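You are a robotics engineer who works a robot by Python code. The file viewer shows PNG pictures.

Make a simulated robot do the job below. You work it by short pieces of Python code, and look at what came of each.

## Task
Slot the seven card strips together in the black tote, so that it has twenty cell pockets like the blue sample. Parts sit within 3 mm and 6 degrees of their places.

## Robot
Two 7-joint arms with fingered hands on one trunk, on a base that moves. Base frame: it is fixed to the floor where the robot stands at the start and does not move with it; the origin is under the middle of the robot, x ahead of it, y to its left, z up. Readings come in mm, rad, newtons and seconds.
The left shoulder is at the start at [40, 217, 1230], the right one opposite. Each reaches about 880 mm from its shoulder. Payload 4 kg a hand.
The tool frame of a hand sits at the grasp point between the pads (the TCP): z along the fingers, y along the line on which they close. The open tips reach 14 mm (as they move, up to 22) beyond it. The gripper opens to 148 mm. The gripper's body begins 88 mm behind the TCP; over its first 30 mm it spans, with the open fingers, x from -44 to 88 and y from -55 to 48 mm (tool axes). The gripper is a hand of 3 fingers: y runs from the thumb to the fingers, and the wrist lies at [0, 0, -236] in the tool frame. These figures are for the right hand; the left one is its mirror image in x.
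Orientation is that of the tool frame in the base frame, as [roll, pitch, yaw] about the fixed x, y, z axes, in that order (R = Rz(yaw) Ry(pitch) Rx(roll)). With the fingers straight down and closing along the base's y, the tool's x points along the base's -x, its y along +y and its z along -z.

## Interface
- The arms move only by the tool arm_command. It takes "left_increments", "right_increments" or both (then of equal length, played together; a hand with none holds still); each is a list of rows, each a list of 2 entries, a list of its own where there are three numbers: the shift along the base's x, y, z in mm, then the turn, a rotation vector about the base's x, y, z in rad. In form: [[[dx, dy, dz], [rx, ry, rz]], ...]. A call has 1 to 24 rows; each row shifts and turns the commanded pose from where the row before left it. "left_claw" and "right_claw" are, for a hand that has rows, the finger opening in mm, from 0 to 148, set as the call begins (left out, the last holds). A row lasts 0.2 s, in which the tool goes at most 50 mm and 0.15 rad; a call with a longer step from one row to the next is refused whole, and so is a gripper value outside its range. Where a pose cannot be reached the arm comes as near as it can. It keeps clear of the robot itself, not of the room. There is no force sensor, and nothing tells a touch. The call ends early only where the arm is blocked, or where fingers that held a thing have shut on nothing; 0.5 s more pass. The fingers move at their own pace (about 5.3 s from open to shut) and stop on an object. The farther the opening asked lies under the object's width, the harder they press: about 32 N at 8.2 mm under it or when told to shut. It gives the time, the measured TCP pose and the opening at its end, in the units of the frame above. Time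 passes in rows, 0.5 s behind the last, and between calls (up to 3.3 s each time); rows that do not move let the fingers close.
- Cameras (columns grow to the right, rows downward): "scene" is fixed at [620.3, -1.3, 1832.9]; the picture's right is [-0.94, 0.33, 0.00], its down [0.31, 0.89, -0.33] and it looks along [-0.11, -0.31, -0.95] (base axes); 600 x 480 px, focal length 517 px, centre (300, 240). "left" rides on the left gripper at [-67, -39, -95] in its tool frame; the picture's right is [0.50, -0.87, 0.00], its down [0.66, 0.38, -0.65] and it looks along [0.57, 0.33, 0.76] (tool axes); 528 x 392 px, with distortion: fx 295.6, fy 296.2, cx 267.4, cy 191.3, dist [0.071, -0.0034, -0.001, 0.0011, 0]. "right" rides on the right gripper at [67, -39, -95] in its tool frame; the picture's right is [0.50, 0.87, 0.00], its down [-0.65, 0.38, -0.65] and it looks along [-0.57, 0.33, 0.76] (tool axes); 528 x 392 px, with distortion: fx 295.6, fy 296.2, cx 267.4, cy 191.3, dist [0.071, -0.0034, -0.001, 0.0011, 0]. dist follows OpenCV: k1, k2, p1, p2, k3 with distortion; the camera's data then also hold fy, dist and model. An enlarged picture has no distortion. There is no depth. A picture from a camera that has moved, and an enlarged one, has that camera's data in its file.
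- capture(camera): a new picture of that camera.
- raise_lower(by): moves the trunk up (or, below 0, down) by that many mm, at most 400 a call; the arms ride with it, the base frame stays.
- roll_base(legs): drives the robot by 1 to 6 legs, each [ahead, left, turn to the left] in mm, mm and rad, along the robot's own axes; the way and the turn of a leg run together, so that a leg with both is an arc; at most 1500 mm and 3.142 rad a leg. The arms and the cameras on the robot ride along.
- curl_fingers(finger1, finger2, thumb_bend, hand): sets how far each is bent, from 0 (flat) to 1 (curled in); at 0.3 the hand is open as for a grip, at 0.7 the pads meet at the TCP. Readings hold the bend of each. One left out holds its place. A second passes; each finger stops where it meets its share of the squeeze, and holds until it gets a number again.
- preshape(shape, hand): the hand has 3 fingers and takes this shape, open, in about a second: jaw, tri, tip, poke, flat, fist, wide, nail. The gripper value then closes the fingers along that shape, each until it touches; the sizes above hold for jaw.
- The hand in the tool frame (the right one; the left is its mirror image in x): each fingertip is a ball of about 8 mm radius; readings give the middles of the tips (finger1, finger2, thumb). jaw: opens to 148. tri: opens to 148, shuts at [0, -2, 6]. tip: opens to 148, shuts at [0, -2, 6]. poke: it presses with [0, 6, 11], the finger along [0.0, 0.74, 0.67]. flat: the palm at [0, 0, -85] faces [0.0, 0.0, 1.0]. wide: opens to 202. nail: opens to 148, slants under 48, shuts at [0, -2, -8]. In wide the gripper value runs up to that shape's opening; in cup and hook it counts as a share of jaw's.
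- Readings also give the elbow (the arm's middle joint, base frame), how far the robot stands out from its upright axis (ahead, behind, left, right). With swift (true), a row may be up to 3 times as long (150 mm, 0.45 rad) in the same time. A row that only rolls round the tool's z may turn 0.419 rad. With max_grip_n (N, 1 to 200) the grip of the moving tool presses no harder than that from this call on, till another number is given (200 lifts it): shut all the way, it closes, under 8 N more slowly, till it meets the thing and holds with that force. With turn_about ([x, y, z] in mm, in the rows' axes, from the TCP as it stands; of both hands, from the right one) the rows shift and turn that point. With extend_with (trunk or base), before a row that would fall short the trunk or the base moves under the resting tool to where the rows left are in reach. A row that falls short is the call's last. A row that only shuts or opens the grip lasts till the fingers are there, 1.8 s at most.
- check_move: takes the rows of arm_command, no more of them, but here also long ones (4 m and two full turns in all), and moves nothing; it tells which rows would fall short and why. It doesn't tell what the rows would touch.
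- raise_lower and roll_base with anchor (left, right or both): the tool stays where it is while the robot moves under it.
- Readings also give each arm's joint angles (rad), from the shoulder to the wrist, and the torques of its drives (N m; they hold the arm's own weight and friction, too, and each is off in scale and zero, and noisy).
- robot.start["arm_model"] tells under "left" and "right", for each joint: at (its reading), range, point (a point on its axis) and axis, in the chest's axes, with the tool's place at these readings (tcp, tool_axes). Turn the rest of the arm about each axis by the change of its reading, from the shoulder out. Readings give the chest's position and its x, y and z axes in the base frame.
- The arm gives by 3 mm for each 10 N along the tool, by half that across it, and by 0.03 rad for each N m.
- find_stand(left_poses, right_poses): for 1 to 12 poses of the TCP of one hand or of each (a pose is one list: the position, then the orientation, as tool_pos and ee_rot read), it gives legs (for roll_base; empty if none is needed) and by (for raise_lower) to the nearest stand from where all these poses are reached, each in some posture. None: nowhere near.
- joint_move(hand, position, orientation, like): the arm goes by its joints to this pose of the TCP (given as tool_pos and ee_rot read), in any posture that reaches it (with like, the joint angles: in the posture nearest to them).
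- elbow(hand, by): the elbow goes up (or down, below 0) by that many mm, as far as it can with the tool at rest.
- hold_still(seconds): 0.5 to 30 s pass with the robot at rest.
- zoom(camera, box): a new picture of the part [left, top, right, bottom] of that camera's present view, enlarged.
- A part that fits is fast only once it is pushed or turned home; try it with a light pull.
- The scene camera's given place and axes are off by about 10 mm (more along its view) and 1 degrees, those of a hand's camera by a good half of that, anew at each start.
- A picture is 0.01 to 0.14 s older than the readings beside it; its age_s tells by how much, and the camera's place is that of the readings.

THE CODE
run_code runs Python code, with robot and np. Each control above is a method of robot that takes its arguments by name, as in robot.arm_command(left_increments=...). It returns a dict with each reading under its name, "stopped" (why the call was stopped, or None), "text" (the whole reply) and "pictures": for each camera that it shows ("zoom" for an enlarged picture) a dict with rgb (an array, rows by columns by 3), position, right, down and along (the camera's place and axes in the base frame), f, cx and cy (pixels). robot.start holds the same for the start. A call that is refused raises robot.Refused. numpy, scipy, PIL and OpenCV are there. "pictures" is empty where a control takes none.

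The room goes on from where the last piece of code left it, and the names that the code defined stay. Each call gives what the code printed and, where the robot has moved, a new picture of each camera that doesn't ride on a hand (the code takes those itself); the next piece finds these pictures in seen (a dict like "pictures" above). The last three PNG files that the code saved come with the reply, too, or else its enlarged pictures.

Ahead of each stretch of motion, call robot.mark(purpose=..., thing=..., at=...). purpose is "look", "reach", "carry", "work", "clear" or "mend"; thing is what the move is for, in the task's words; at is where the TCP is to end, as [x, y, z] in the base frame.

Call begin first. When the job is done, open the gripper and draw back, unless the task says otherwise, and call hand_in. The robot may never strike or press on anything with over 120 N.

Request:
begin()

```text
The code runs in /workdir/runs/start0.
t: 0.0
left_tool_pos: [452.8, -10.3, 1093.0]
left_ee_rot: [-3.14, -0.001, -3.141]
left_finger_gap: 148.0
left_shape: jaw
left_bend: [0.3, 0.3, 0.3]
left_fingertips: [[-70.6, 40.7, 5.3], [70.8, 41.0, 6.4], [0.0, -82.1, 6.7]]
left_joint angles: [1.738, 0.211, -1.464, 1.689, -2.101, 2.084, -0.78]
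left_joint torques: [19.52, 1.0, 5.34, -2.59, 0.07, 0.23, 0.26]
left_elbow: [395.9, 264.0, 1293.3]
right_tool_pos: [389.3, -346.8, 1111.1]
right_ee_rot: [3.139, -0.001, -3.141]
right_finger_gap: 147.9
right_shape: jaw
right_bend: [0.3, 0.3, 0.3]
right_fingertips: [[70.6, 41.7, 5.9], [-70.6, 41.1, 6.2], [-0.1, -81.4, 5.6]]
right_joint angles: [-0.365, 2.37, 0.25, 2.072, -1.312, 1.25, 1.819]
right_joint torques: [10.49, 8.32, 3.8, -2.54, 0.06, 0.02, -0.08]
right_elbow: [162.0, -463.3, 1470.4]
trunk travel left (down, up): [-400.0, 105.0]
robot x, y, heading: [4.3, -0.0, 0.001]
stands out: [547.0, 276.0, 318.0, 548.0]
chest position: [5.4, -1.7, 1229.8]
chest axes: [[1.0, 0.0, -0.0041], [0.0, 1.0, 0.0015], [0.0041, -0.0015, 1.0]]
at 0 s; pictures: scene
```

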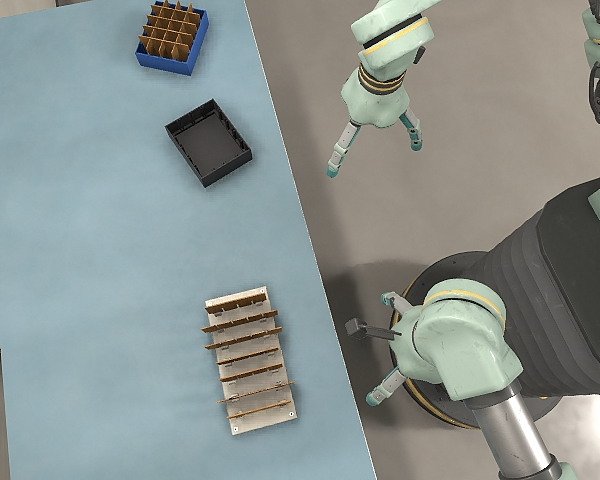

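```python
from PIL import Image
import cv2, json
print(robot.start.keys())
print(json.dumps(robot.start['arm_model'],default=str))
def save(p,name,scale=1):
    im=Image.fromarray(np.asarray(p['rgb'] if isinstance(p,dict) else p).astype(np.uint8))
    if scale!=1: im=im.resize((int(im.width*scale),int(im.height*scale)),Image.LANCZOS)
    im.save(name)
def info(p): return {k:v for k,v in p.items() if k!='rgb'}
print(info(robot.start['pictures']['scene']))
z1=robot.zoom(camera='scene',box=[120,0,220,80])['pictures']['zoom']
z2=robot.zoom(camera='scene',box=[145,90,270,190])['pictures']['zoom']
z3=robot.zoom(camera='scene',box=[150,280,350,440])['pictures']['zoom']
for i,z in enumerate((z1,z2,z3)):
    print(z['rgb'].shape,info(z)); save(z,f'z{i+1}.png')
```

```text
dict_keys(['stopped', 'text', 't', 'left_tool_pos', 'left_ee_rot', 'left_finger_gap', 'left_shape', 'left_bend', 'left_fingertips', 'left_joint angles', 'left_joint torques', 'left_elbow', 'right_tool_pos', 'right_ee_rot', 'right_finger_gap', 'right_shape', 'right_bend', 'right_fingertips', 'right_joint angles', 'right_joint torques', 'right_elbow', 'trunk travel left (down, up)', 'robot x, y, heading', 'stands out', 'chest position', 'chest axes', 'pictures', 'arm_model'])
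{"left": {"at": [1.73835, 0.21031, -1.46485, 1.68878, -2.1012, 2.08375, -0.78051], "range": [[-1.15192, 2.96706], [-0.40143, 2.56563], [-2.56563, 2.56563], [0.03491, 2.51327], [-2.86234, 2.86234], [-2.86234, 2.86234], [-3.00197, 3.00197]], "point": [[34.9, 148.2, 0.8], [34.9, 218.4, 0.7], [140.5, 241.3, 18.9], [392.4, 265.5, 65.8], [428.2, 180.3, 82.0], [441.8, -6.8, 104.7], [442.2, -6.9, 49.7]], "axis": [[0.0, -1.0, 0.0015], [-0.1709, 0.0014, 0.9853], [-0.9636, -0.209, -0.1668], [0.1916, -0.1048, -0.9759], [-0.0717, 0.9901, -0.1204], [0.6113, 0.6107, 0.5034], [-0.0073, 0.002, 1.0]], "slides": [false, false, false, false, false, false, false], "tcp": [443.5, -7.3, -130.9], "tool_axes": [[-1.0, -0.0005, -0.0073], [-0.0005, 1.0, -0.002], [0.0073, -0.002, -1.0]]}, "right": {"at": [-0.3653, 2.37051, 0.24871, 2.07101, -1.31231, 1.24966, 1.81863], "range": [[-1.15192, 2.96706], [-0.40143, 2.56563], [-2.56563, 2.56563], [0.03491, 2.51327], [-2.86234, 2.86234], [-2.86234, 2.86234], [-3.00197, 3.00197]], "point": [[34.9, -144.6, 1.2], [34.9, -214.8, 1.3], [62.7, -291.0, 74.9], [156.6, -463.6, 241.2], [241.8, -436.0, 213.5], [379.2, -343.8, 122.4], [379.6, -343.8, 67.4]], "axis": [[0.0, -1.0, 0.0015], [-0.9355, 0.0005, 0.3534], [0.2534, -0.6959, 0.6719], [0.0084, 0.6962, 0.7178], [0.7273, 0.4884, -0.4822], [-0.2089, 0.8389, -0.5027], [0.0073, -0.0011, -1.0]], "slides": [false, false, false, false, false, false, false], "tcp": [380.9, -344.0, -113.3], "tool_axes": [[-1.0, -0.0002, -0.0073], [-0.0002, 1.0, -0.0011], [0.0073, -0.0011, -1.0]]}}
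{'position': array([ 6.2030e+02, -1.3000e+00,  1.8329e+03]), 'right': array([-0.9429,  0.3332,  0.    ]), 'down': array([ 0.3149,  0.8911, -0.3268]), 'along': array([-0.1089, -0.3081, -0.9451]), 'f': 517.4, 'cx': 300.0, 'cy': 240.0, 'age_s': 0.07}
(480, 600, 3) {'position': array([ 6.2030e+02, -1.3000e+00,  1.8329e+03]), 'right': array([-0.9429,  0.3332,  0.    ]), 'down': array([ 0.3149,  0.8911, -0.3268]), 'along': array([-0.1089, -0.3081, -0.9451]), 'f': 3104.3, 'cx': 1080.0, 'cy': 1440.0, 'age_s': 0.07}
(480, 600, 3) {'position': array([ 6.2030e+02, -1.3000e+00,  1.8329e+03]), 'right': array([-0.9429,  0.3332,  0.    ]), 'down': array([ 0.3149,  0.8911, -0.3268]), 'along': array([-0.1089, -0.3081, -0.9451]), 'f': 2483.4, 'cx': 744.0, 'cy': 720.0, 'age_s': 0.07}
(480, 600, 3) {'position': array([ 6.2030e+02, -1.3000e+00,  1.8329e+03]), 'right': array([-0.9429,  0.3332,  0.    ]), 'down': array([ 0.3149,  0.8911, -0.3268]), 'along': array([-0.1089, -0.3081, -0.9451]), 'f': 1552.1, 'cx': 450.0, 'cy': -120.0, 'age_s': 0.07}
at 0 s; pictures: z1.png, z2.png, z3.png
```

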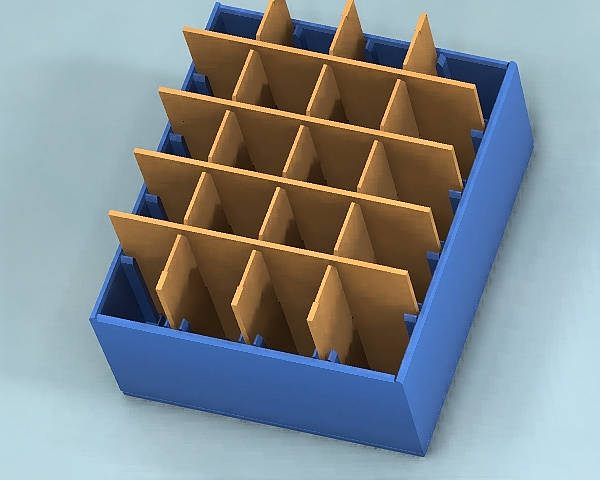

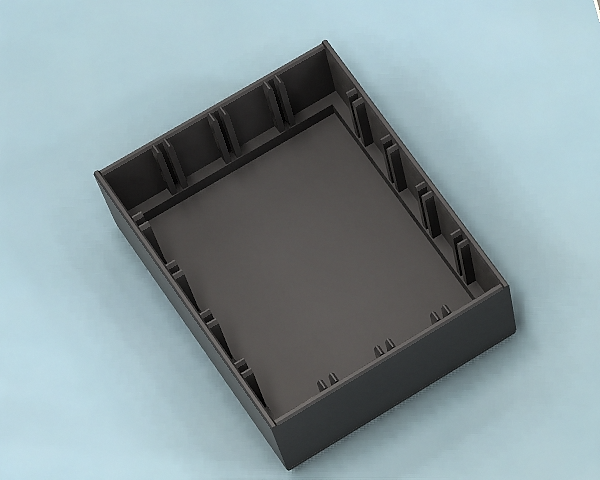

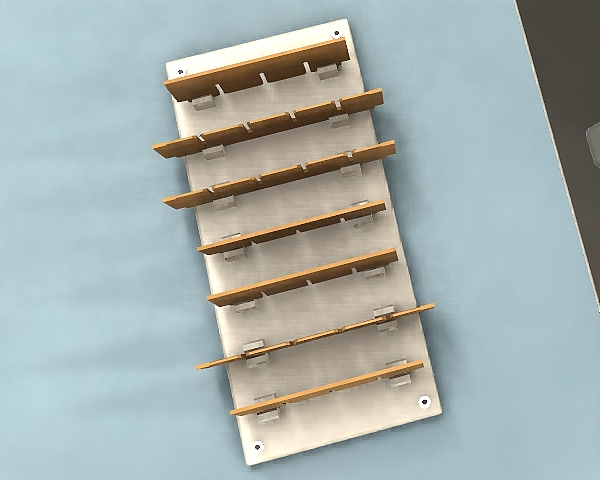

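```python
z4=robot.zoom(camera='scene',box=[193,280,293,360])['pictures']['zoom']
z5=robot.zoom(camera='scene',box=[205,355,305,435])['pictures']['zoom']
save(z4,'z4.png',2);save(z5,'z5.png',2)
cl=robot.capture(camera='left')['pictures']['left'];cr=robot.capture(camera='right')['pictures']['right']
print(info(cl),info(cr))
save(np.hstack([cl['rgb'],cr['rgb']]),'h.png',1.5)
```

```text
{'position': array([ 521.5,  -48.5, 1187.1]), 'right': array([-4.997e-01, -8.662e-01, -4.000e-04]), 'down': array([-0.6548,  0.3774,  0.6548]), 'along': array([-0.567 ,  0.3275, -0.7558]), 'f': 295.6, 'cx': 267.4, 'cy': 191.3, 'fy': 296.2, 'dist': array([ 0.071 , -0.0034, -0.001 ,  0.0011,  0.    ]), 'model': 'radial', 'age_s': 0.079} {'position': array([ 324.1, -386.9, 1206.9]), 'right': array([-0.5002,  0.8659,  0.0043]), 'down': array([0.6559, 0.3755, 0.6548]), 'along': array([ 0.5654,  0.3304, -0.7557]), 'f': 295.6, 'cx': 267.4, 'cy': 191.3, 'fy': 296.2, 'dist': array([ 0.071 , -0.0034, -0.001 ,  0.0011,  0.    ]), 'model': 'radial', 'age_s': 0.082}
at 0 s; pictures: z4.png, z5.png, h.png
```

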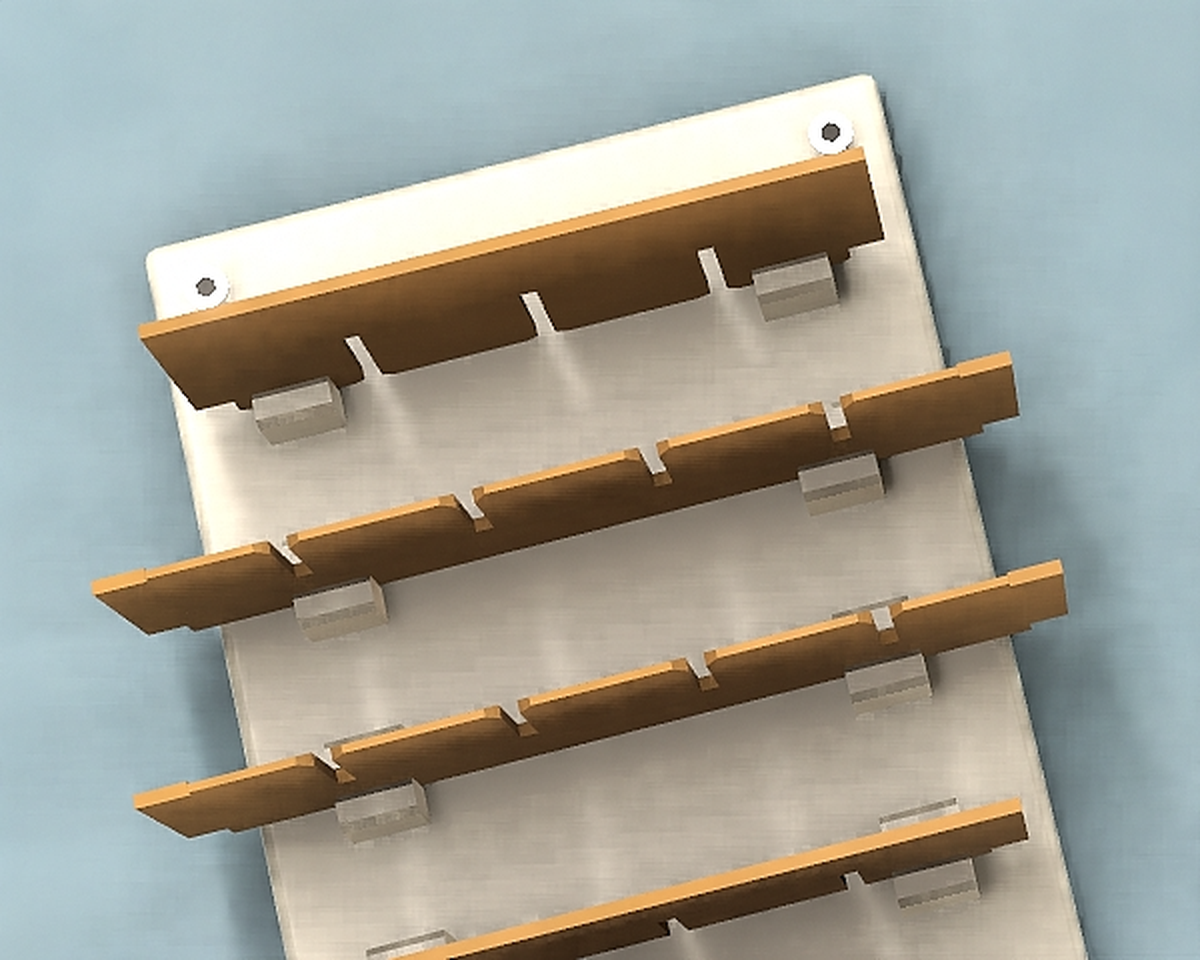

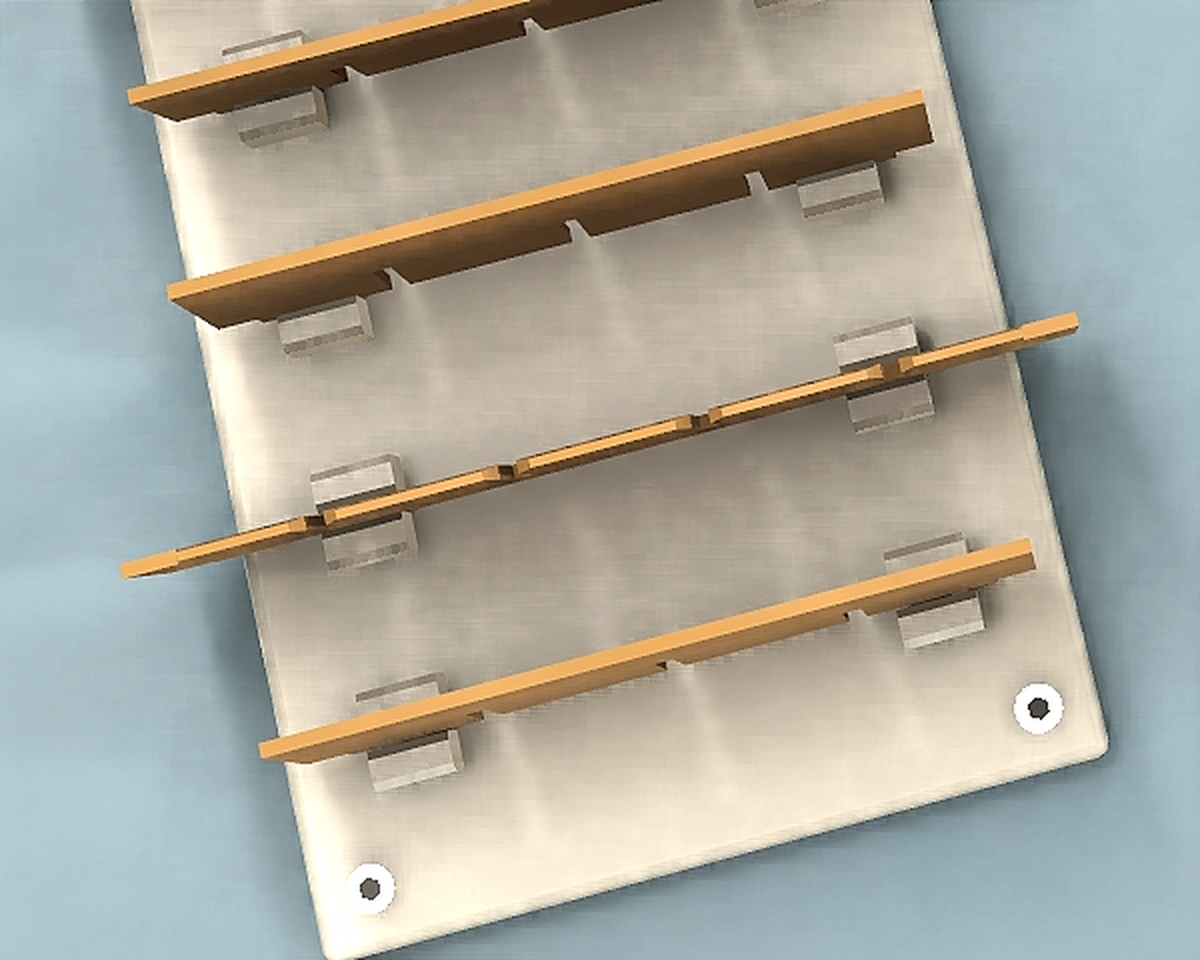

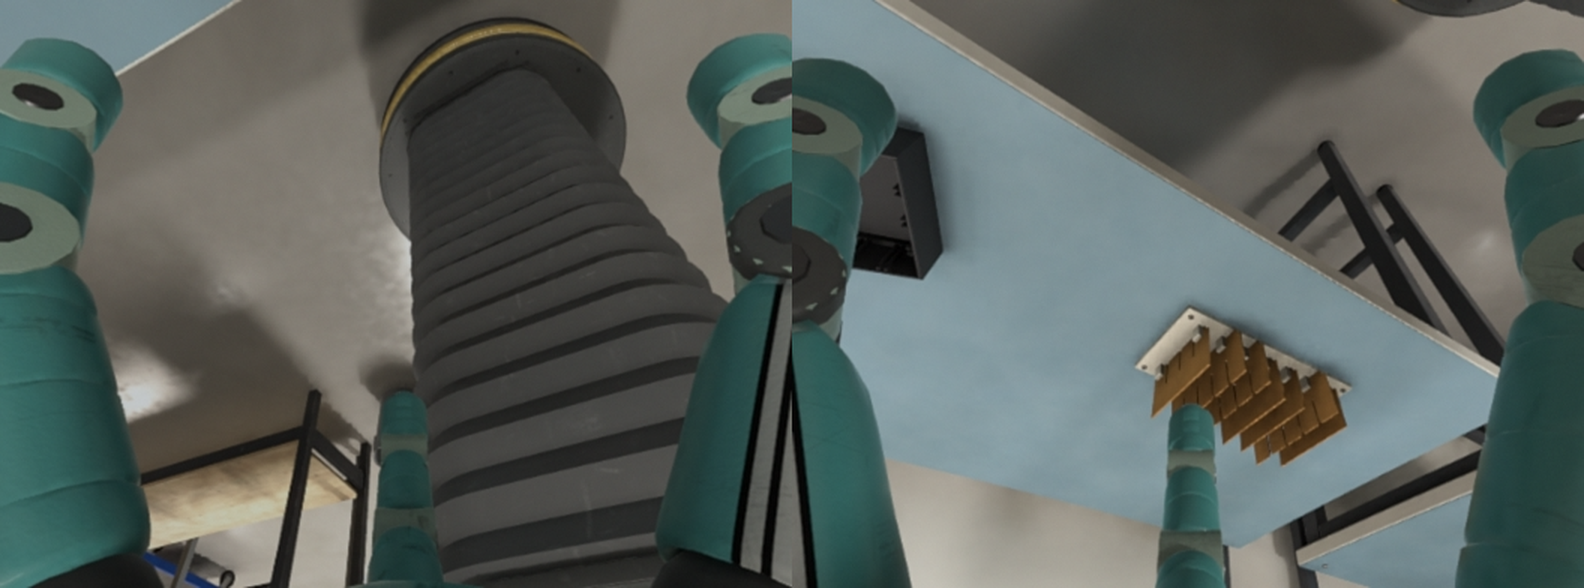

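```python
r1=robot.zoom(camera='right',box=[220,195,380,315])['pictures']['zoom']
r2=robot.zoom(camera='right',box=[0,75,160,195])['pictures']['zoom']
print(info(r1),info(r2),r1['rgb'].shape)
save(r1,'r1.png',2);save(r2,'r2.png',2)
z2b=robot.zoom(camera='scene',box=[155,95,265,190])['pictures']['zoom'];print(info(z2b),z2b['rgb'].shape)
def gam(p,g=0.6): 
    a=p['rgb'] if isinstance(p,dict) else p
    return (255*(a/255.)**g).astype(np.uint8)
save(gam(z2b),'z2b.png',2)
```

```text
{'position': array([ 324.1, -386.9, 1206.9]), 'right': array([-0.5002,  0.8659,  0.0043]), 'down': array([0.6559, 0.3755, 0.6548]), 'along': array([ 0.5654,  0.3304, -0.7557]), 'f': 981.2, 'cx': 157.7, 'cy': -12.4, 'age_s': 0.082} {'position': array([ 324.1, -386.9, 1206.9]), 'right': array([-0.5002,  0.8659,  0.0043]), 'down': array([0.6559, 0.3755, 0.6548]), 'along': array([ 0.5654,  0.3304, -0.7557]), 'f': 988.0, 'cx': 866.4, 'cy': 380.3, 'age_s': 0.082} (393, 528, 3)
{'position': array([ 6.2030e+02, -1.3000e+00,  1.8329e+03]), 'right': array([-0.9429,  0.3332,  0.    ]), 'down': array([ 0.3149,  0.8911, -0.3268]), 'along': array([-0.1089, -0.3081, -0.9451]), 'f': 2614.1, 'cx': 754.7, 'cy': 732.6, 'age_s': 0.07} (480, 600, 3)
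at 0 s; pictures: r1.png, r2.png, z2b.png
```

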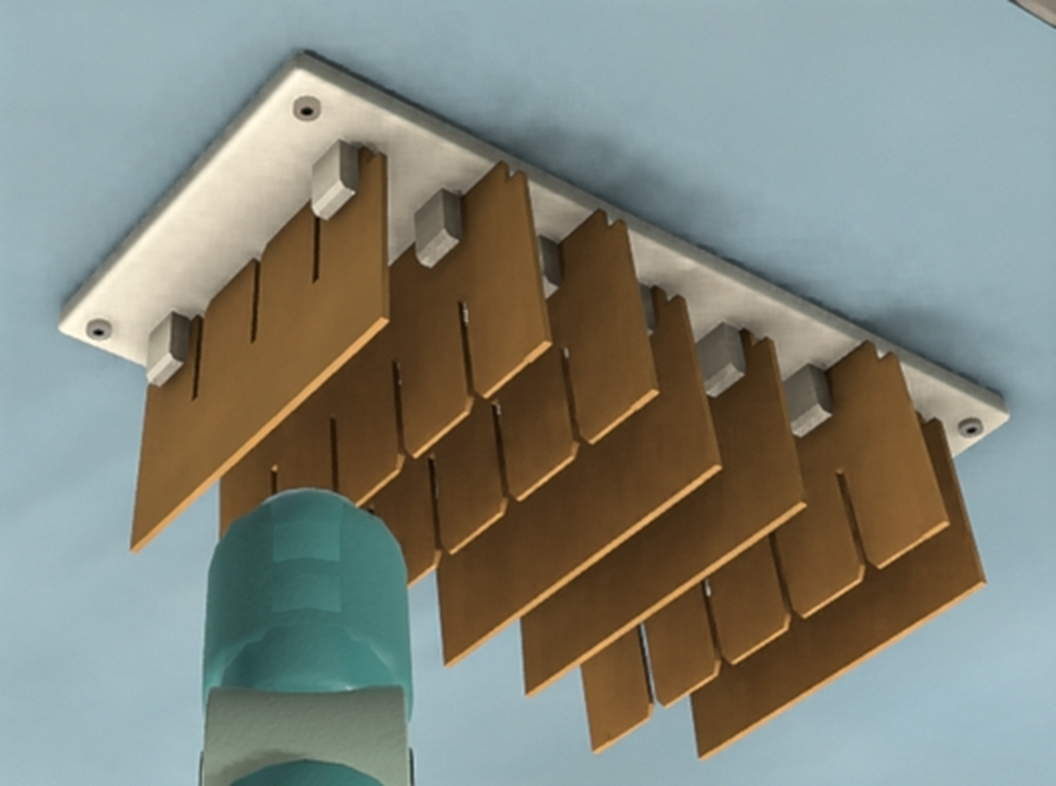

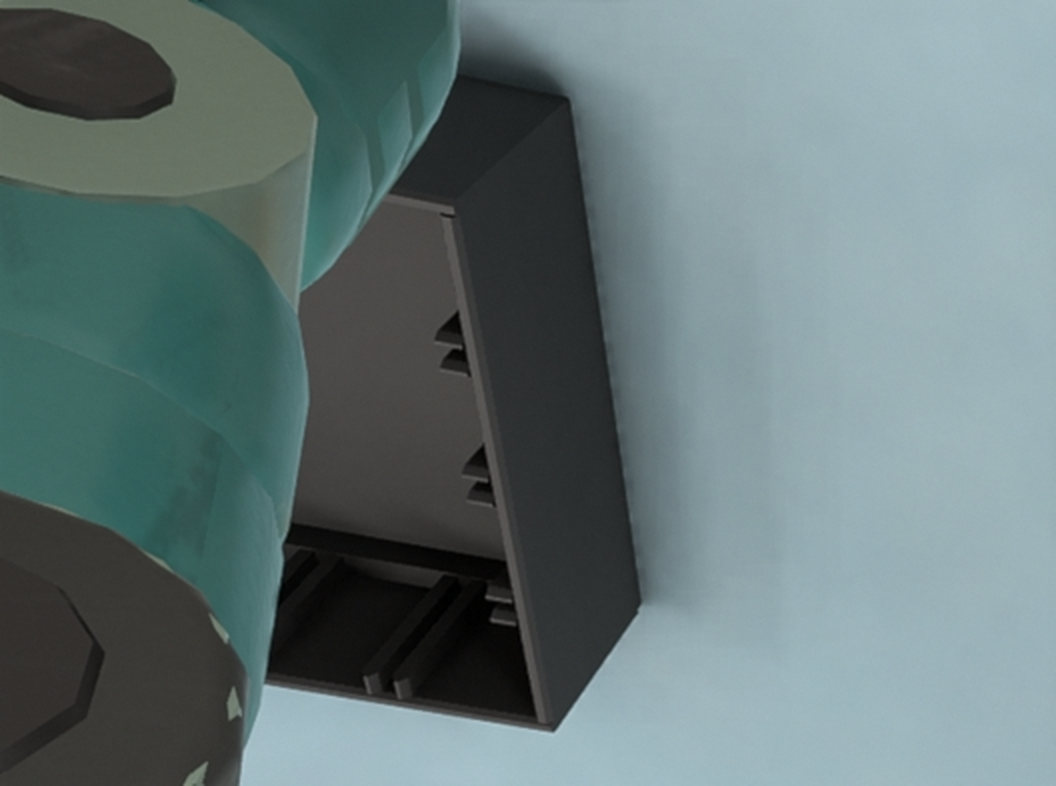

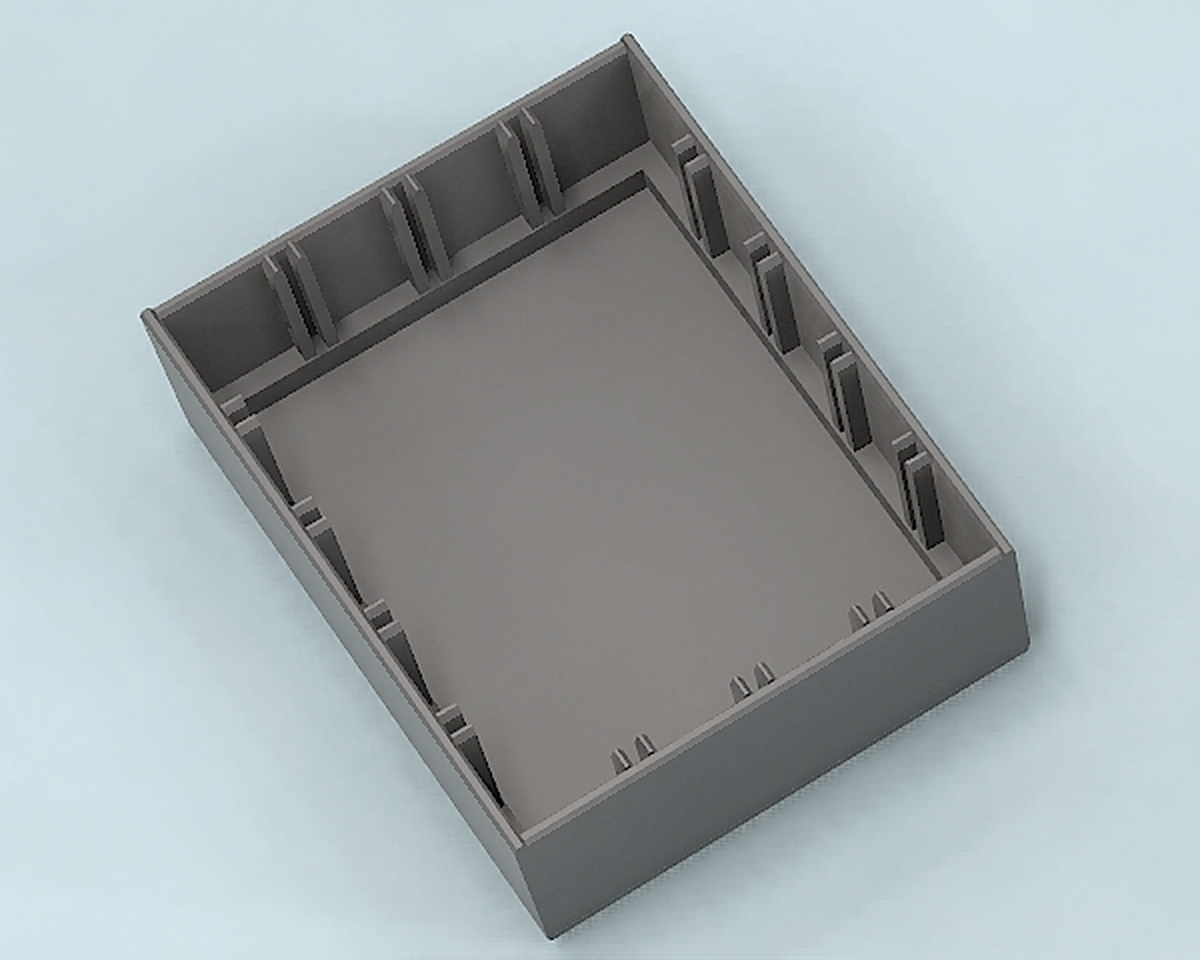

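```python
np.set_printoptions(precision=2,suppress=True,linewidth=160)
from scipy.spatial.transform import Rotation as Rot
from scipy.optimize import least_squares
def ray(p,u,v,s=1):
    u=u/s;v=v/s
    d=np.array(p['along'])+np.array(p['right'])*(u-p['cx'])/p['f']+np.array(p['down'])*(v-p['cy'])/p['f']
    return np.array(p['position']),d/np.linalg.norm(d)
def tri(rays):
    A=np.zeros((3,3));b=np.zeros(3)
    for o,d in rays:
        M=np.eye(3)-np.outer(d,d);A+=M;b+=M@o
    x=np.linalg.solve(A,b)
    return x,[np.linalg.norm((np.eye(3)-np.outer(d,d))@(x-o)) for o,d in rays]
def onz(p,u,v,z,s=1):
    o,d=ray(p,u,v,s);return o+d*(z-o[2])/d[2]
M0={'sA':((r1,307,110),(z4,830,132)),'sB':((r1,98,331),(z4,205,287)),'sC':((r1,971,428),(z5,1038,708)),
'1n':((r1,385,321),(z4,863,153)),'1f':((r1,134,550),(z4,140,332)),'2n':((r1,548,344),(z4,1010,358)),'3n':((r1,656,393),(z4,1060,566)),
'4n':((r1,718,467),(z4,1021,805)),'4f':((r1,448,665),(z5,129,97)),'5n':((r1,802,504),(z5,921,96)),'5f':((r1,529,695),(z5,169,293)),
'6n':((r1,946,524),(z5,1076,320)),'6f':((r1,596,752),(z5,123,571)),'7n':((r1,983,582),(z5,1030,545)),'7f':((r1,701,758),(z5,261,751)),
'Tn':((r2,458,205),(z2b,1013,551)),'Tf':((r2,553,730),(z2b,519,848)),'Bn':((r2,568,98),(z2b,1028,647)),'Bf':((r2,640,605),(z2b,551,939))}
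for k,v in M0.items():
    x,e=tri([ray(*a,2) for a in v]);print(k,x,np.round(e,1))
for uv in [(627,35),(141,313),(519,848),(1013,551)]: print(onz(z2b,*uv,800,2))
sc=robot.start['pictures']['scene']
for uv in [(244,0),(376,479)]: print(onz(sc,*uv,750))
```

```text
sA [ 606.9  -232.49  885.67] [7.5 7.5]
sB [ 705.55 -239.91  884.67] [8.9 8.9]
sC [626.18  -9.73 881.43] [6.8 6.8]
1n [ 604.21 -214.34  941.97] [6.8 6.8]
1f [ 711.16 -222.32  940.68] [8.6 8.6]
2n [ 593.61 -179.2   941.4 ] [6.3 6.3]
3n [ 596.31 -148.47  941.02] [6.3 6.3]
4n [ 612.46 -118.53  940.1 ] [6.2 6.2]
4f [ 719.37 -126.35  939.56] [8.1 8.1]
5n [615.01 -91.57 939.51] [6.1 6.1]
5f [721.63 -99.18 939.36] [8. 8.]
6n [604.48 -55.95 939.26] [5.9 5.9]
6f [737.95 -65.91 939.31] [8. 8.]
7n [620.14 -29.77 938.37] [6.1 6.1]
7f [726.95 -37.66 938.64] [7.7 7.7]
Tn [ 542.21 -498.1   922.32] [10.2 10.2]
Tf [ 650.53 -469.15  920.21] [10.7 10.7]
Bn [ 542.14 -498.58  882.47] [10.2 10.2]
Bf [ 651.05 -469.18  879.59] [10.8 10.8]
[ 576.96 -735.33  800.  ]
[ 701.33 -701.3   800.  ]
[ 657.38 -544.13  800.  ]
[ 533.71 -577.74  800.  ]
[  411.62 -1035.07   750.  ]
[519.58 149.33 750.  ]
at 0 s; pictures: none, as the robot has not moved
```

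```python
c=robot.capture(camera='right');print(c['text'])
for uv in [(244,0),(376,479)]: print('edge',onz(sc,*uv,880))
for uv in [(627,35),(141,313),(519,848),(1013,551)]: print('tote',onz(z2b,*uv,921,2))
for uv in [(90,318),(400,380),(515,62),(218,3)]: print('blue',onz(z1,*uv,921,1))
def Rdown(th):
    t=np.radians(th);x=np.array([np.cos(t),np.sin(t),0]);z=np.array([0,0,-1.]);return np.c_[x,np.cross(z,x),z]
def rpy(R): return Rot.from_matrix(R).as_euler('xyz')
poses=[[673,-34,935,*rpy(Rdown(176))],[673,-34,1030,*rpy(Rdown(176))],[657,-218,935,*rpy(Rdown(176))],[610,-550,935,*rpy(Rdown(285))],[610,-550,1030,*rpy(Rdown(285))],[625,-595,935,*rpy(Rdown(195))],[625,-595,1030,*rpy(Rdown(195))]]
print(robot.find_stand(right_poses=[list(map(float,p)) for p in poses])['text'])
za=robot.zoom(camera='scene',box=[300,60,460,188])['pictures']['zoom'];save(za,'za.png',2)
zb=robot.zoom(camera='scene',box=[330,260,550,436])['pictures']['zoom'];save(zb,'zb.png',2)
```

```text
taken
edge [ 436.67 -910.96  880.  ]
edge [531.67 131.25 880.  ]
tote [ 582.04 -649.34  921.  ]
tote [ 691.84 -619.3   921.  ]
tote [ 653.04 -480.54  921.  ]
tote [ 543.85 -510.22  921.  ]
blue [ 706.29 -813.35  921.  ]
blue [ 609.49 -751.12  921.  ]
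blue [ 532.45 -872.47  921.  ]
blue [ 628.52 -935.37  921.  ]
legs: [[150.0, -75.0, 0.0], [0.0, 0.0, 0.262]]
by: 0.0
at 0 s; pictures: scene, za.png, zb.png
```

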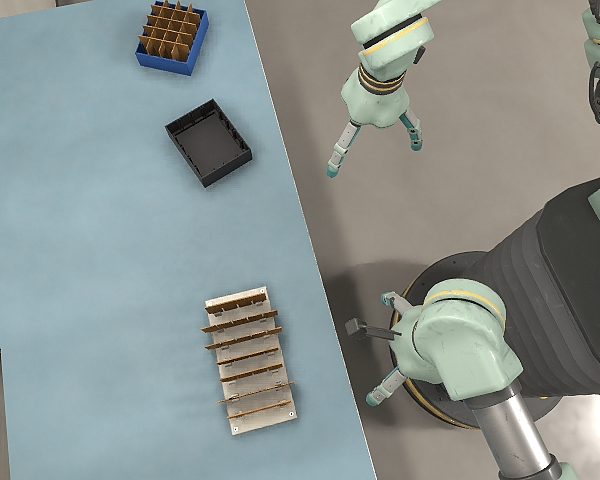

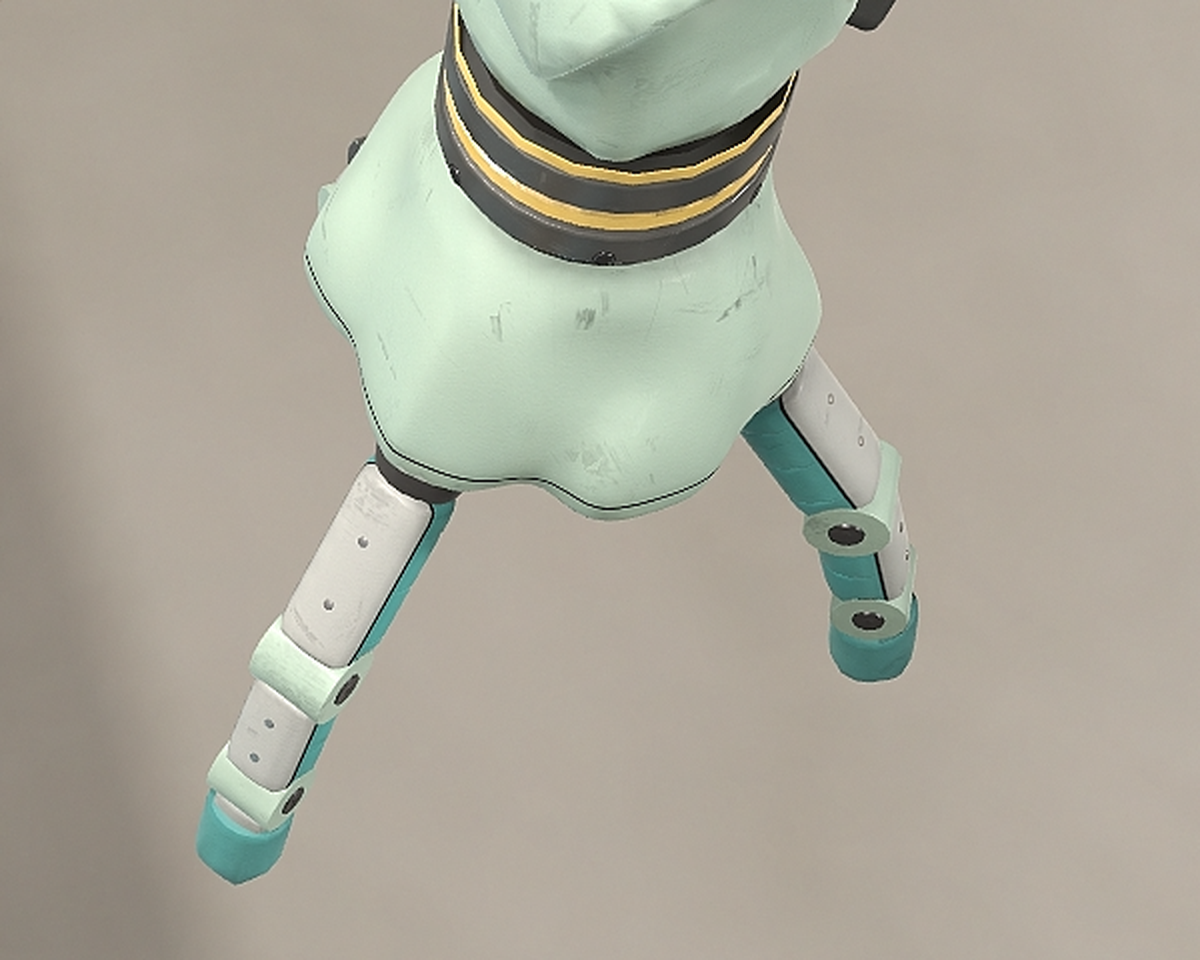

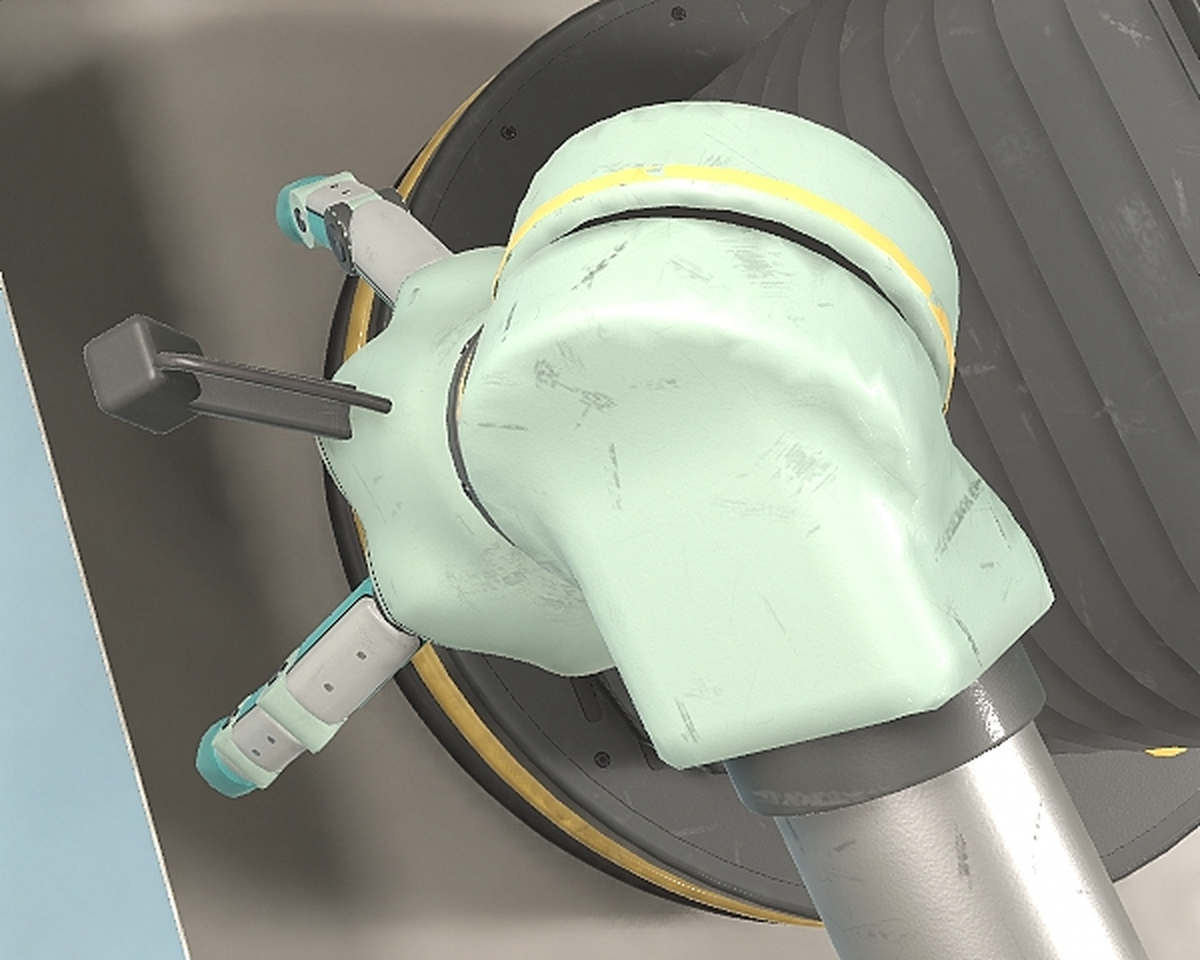

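```python
LOG=[robot.start]
robot.mark(purpose='reach',thing='first long card strip',at=[660,-184,1010])
r=robot.roll_base(legs=[[170,-110,0]]);LOG.append(r);print(r['text'])
c1=robot.capture(camera='right')['pictures']['right'];print(info(c1));save(c1,'c.png',2)
cl1=robot.capture(camera='left')['pictures']['left'];save(cl1,'cl.png',1)
```

```text
t: 2.6
left_tool_pos: [620.7, -119.1, 1094.1]
left_ee_rot: [3.141, -0.001, -3.141]
left_finger_gap: 148.0
left_shape: jaw
left_bend: [0.3, 0.3, 0.3]
left_fingertips: [[-70.6, 40.7, 5.3], [70.8, 41.0, 6.4], [0.0, -82.1, 6.7]]
left_joint angles: [1.74, 0.209, -1.466, 1.688, -2.1, 2.084, -0.782]
left_joint torques: [19.29, 0.35, 5.43, -2.63, 0.07, 0.12, 0.25]
left_elbow: [566.6, 157.1, 1294.3]
right_tool_pos: [558.5, -457.0, 1111.8]
right_ee_rot: [3.139, -0.001, -3.141]
right_finger_gap: 147.9
right_shape: jaw
right_bend: [0.3, 0.3, 0.3]
right_fingertips: [[70.6, 41.7, 5.9], [-70.6, 41.1, 6.2], [-0.1, -81.4, 5.6]]
right_joint angles: [-0.367, 2.37, 0.25, 2.07, -1.311, 1.251, 1.817]
right_joint torques: [9.99, 7.87, 3.64, -2.89, 0.09, -0.04, -0.11]
right_elbow: [330.9, -574.2, 1467.9]
trunk travel left (down, up): [-400.0, 105.0]
robot x, y, heading: [168.4, -107.8, -0.001]
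stands out: [547.0, 276.0, 319.0, 548.0]
chest position: [174.6, -112.6, 1229.4]
chest axes: [[1.0, 0.0001, -0.0035], [-0.0001, 1.0, 0.001], [0.0035, -0.001, 1.0]]
{'position': array([ 492.3, -495.8, 1206.3]), 'right': array([-0.5 ,  0.87,  0.  ]), 'down': array([0.66, 0.38, 0.65]), 'along': array([ 0.56,  0.33, -0.76]), 'f': 295.6, 'cx': 267.4, 'cy': 191.3, 'fy': 296.2, 'dist': array([ 0.07, -0.  , -0.  ,  0.  ,  0.  ]), 'model': 'radial', 'age_s': 0.092}
at 3 s; pictures: scene, c.png, cl.png
```

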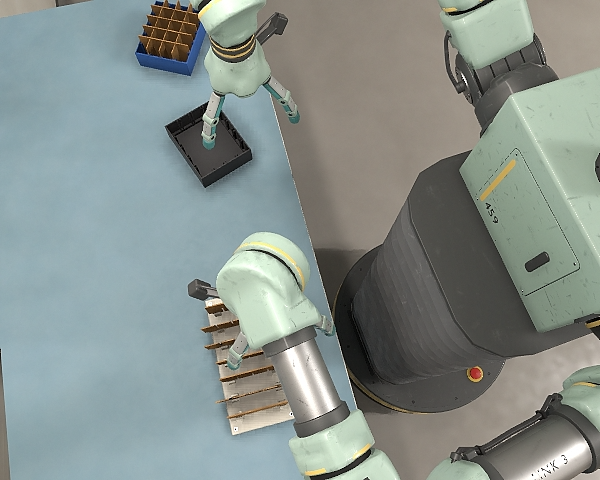

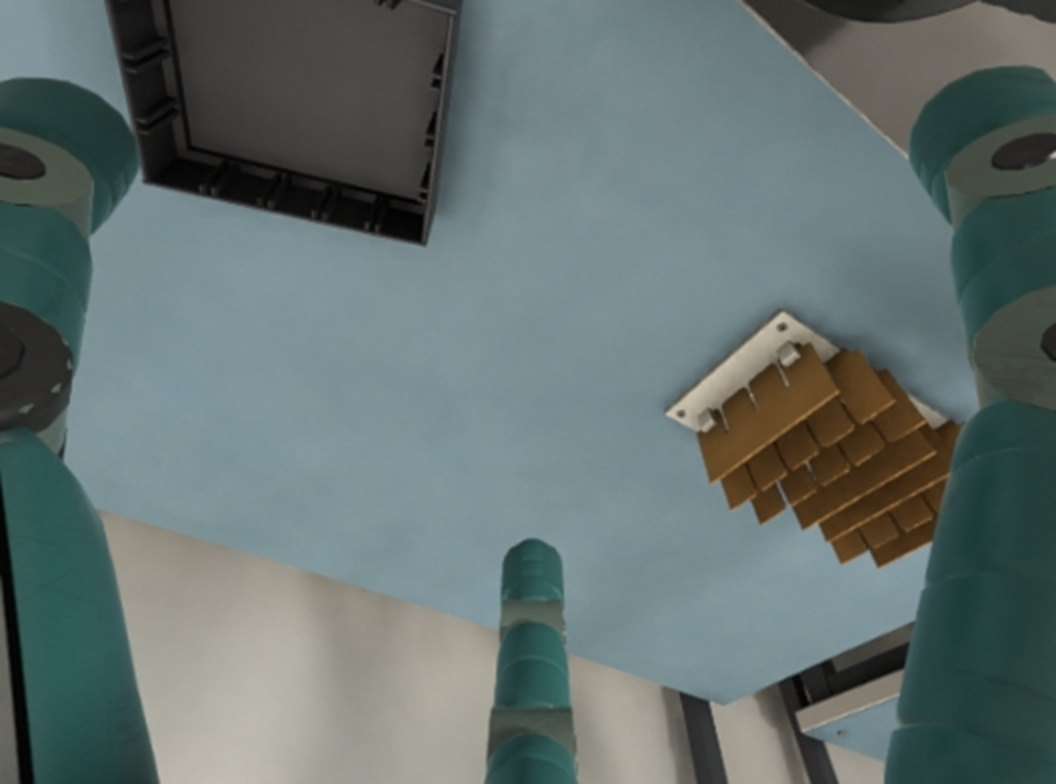

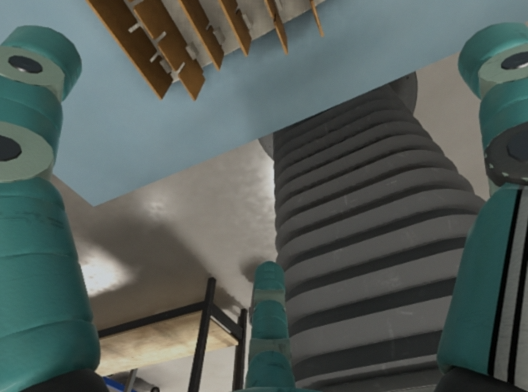

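```python
def Z(cam,box): return robot.zoom(camera=cam,box=[int(b) for b in box])['pictures']['zoom']
r3=Z('right',[50,0,235,137]);r4=Z('right',[320,150,500,284]);l1=Z('left',[110,0,330,163])
save(gam(r3),'a.png',2);save(r4,'b.png',2);save(l1,'c.png',2)
for p in (r3,r4,l1):print(p['rgb'].shape,p['f'],p['cx'],p['cy'])
```

```text
(393, 528, 3) 871.4 620.1 546.4
(393, 528, 3) 874.6 -143.3 121.3
(393, 528, 3) 719.6 376.3 455.4
at 3 s; pictures: a.png, b.png, c.png
```

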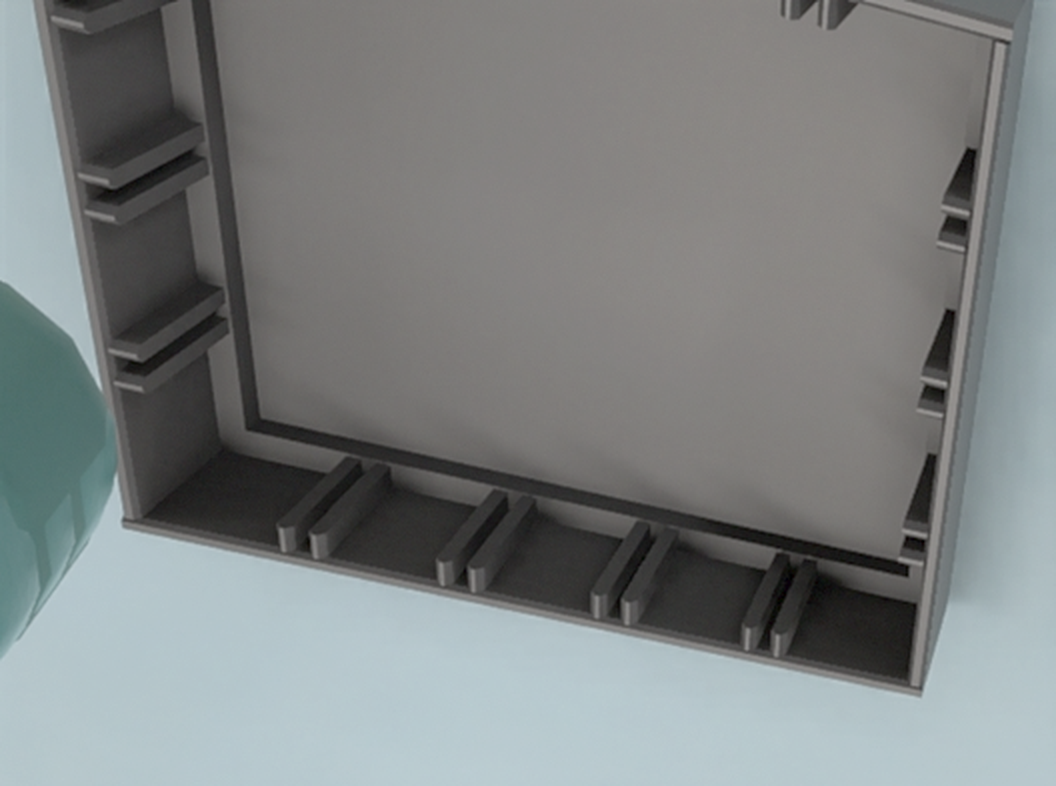

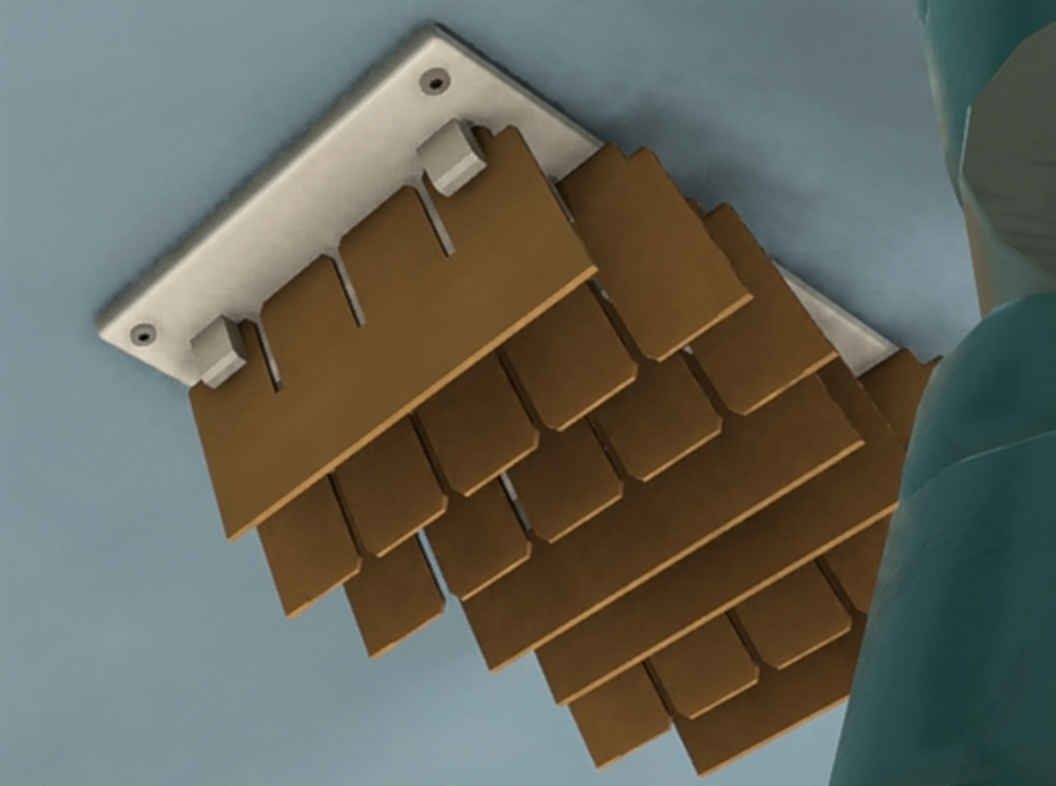

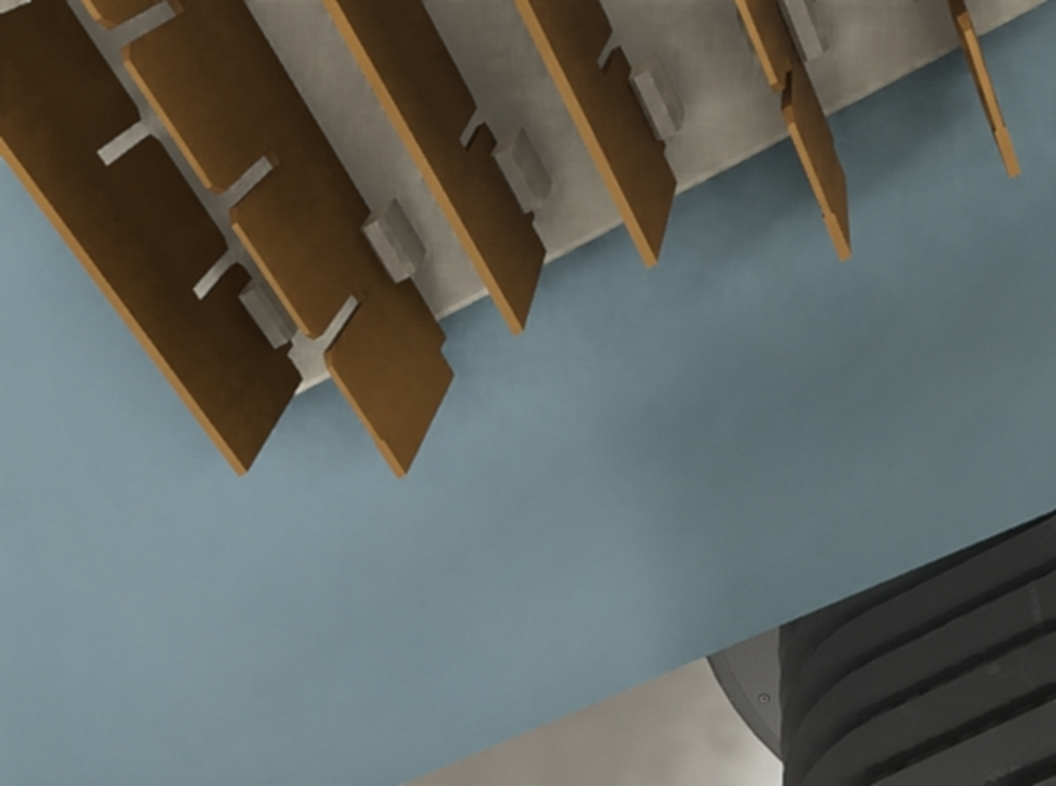

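```python
CMD={'p':np.array([559.,-457.0,1111.4]),'R':Rdown(180)}
def smooth(n):
    t=np.arange(1,n+1)/n;return 0.5-0.5*np.cos(np.pi*t) if n>2 else t
def rows_from(poses):
    p,R=CMD['p'],CMD['R'];rows=[]
    for q,S in poses:
        rows.append([list(map(float,q-p)),list(map(float,Rot.from_matrix(S@R.T).as_rotvec()))]);p,R=q,S
    return rows
def line(p1,R1,n,p0=None,R0=None):
    p0=CMD['p'] if p0 is None else np.array(p0,float);R0=CMD['R'] if R0 is None else R0
    w=Rot.from_matrix(R1@R0.T).as_rotvec();p1=np.array(p1,float)
    return [(p0+s*(p1-p0),Rot.from_rotvec(s*w).as_matrix()@R0) for s in smooth(n)]
def brief(r):
    Rm=Rot.from_euler('xyz',r['right_ee_rot']).as_matrix()
    print('t',r['t'],'stopped',r['stopped'],'pos',np.array(r['right_tool_pos']),'meas-cmd',np.array(r['right_tool_pos'])-CMD['p'],'rot err mrad',1000*Rot.from_matrix(Rm@CMD['R'].T).as_rotvec())
    print(' gap',r['right_finger_gap'],'tips',np.array(r['right_fingertips']).tolist(),'\n q',np.array(r['right_joint angles']),'tau',np.array(r['right_joint torques']),'elbow',np.array(r['right_elbow']),'chest',np.array(r['chest position']))
def go(poses,**kw):
    r=robot.arm_command(right_increments=rows_from(poses),**kw)
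    CMD['p'],CMD['R']=poses[-1][0].copy(),poses[-1][1].copy()
    r['cmd']=(CMD['p'].copy(),CMD['R'].copy());LOG.append(r);brief(r)
    if r['stopped']:print(r['text'])
    return r
P=line([660,-184,1010],Rdown(175.8),16)
s=np.diff(np.r_[0,smooth(16)]);Lr=[[[float(-170*a),float(220*a),0.],[0,0,0]] for a in s]
ck=robot.check_move(right_increments=rows_from(P),left_increments=Lr);print(ck['text'],ck.keys())
```

```text
left hand would fall short: row 15 (row 15: joint 4 at its end (1 is at the shoulder); short by 9.0 mm and 0.0 rad; the last pose is in reach with the trunk moved by -50.0 mm; with extend_with the robot looks for a place from which the rows are in reach)
right hand would fall short: row 11, 12, 13, 14, 15 (row 11: joint 1, 2 at its end (1 is at the shoulder); short by 20.0 mm and 0.0 rad; the last pose is in reach with the trunk moved by -400.0 mm; with extend_with the robot looks for a place from which the rows are in reach)
left fingertips at the last pose, as now bent (base frame): [[521.0, 143.0, 1089.0], [379.0, 143.0, 1089.0], [450.0, 20.0, 1089.0]]
right fingertips at the last pose, as now bent (base frame): [[591.0, -136.0, 1005.0], [733.0, -147.0, 1005.0], [653.0, -264.0, 1005.0]] dict_keys(['stopped', 'text', 'left hand would fall short', 'right hand would fall short', 'left fingertips at the last pose, as now bent (base frame)', 'right fingertips at the last pose, as now bent (base frame)', 'pictures'])
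at 3 s; pictures: scene
```

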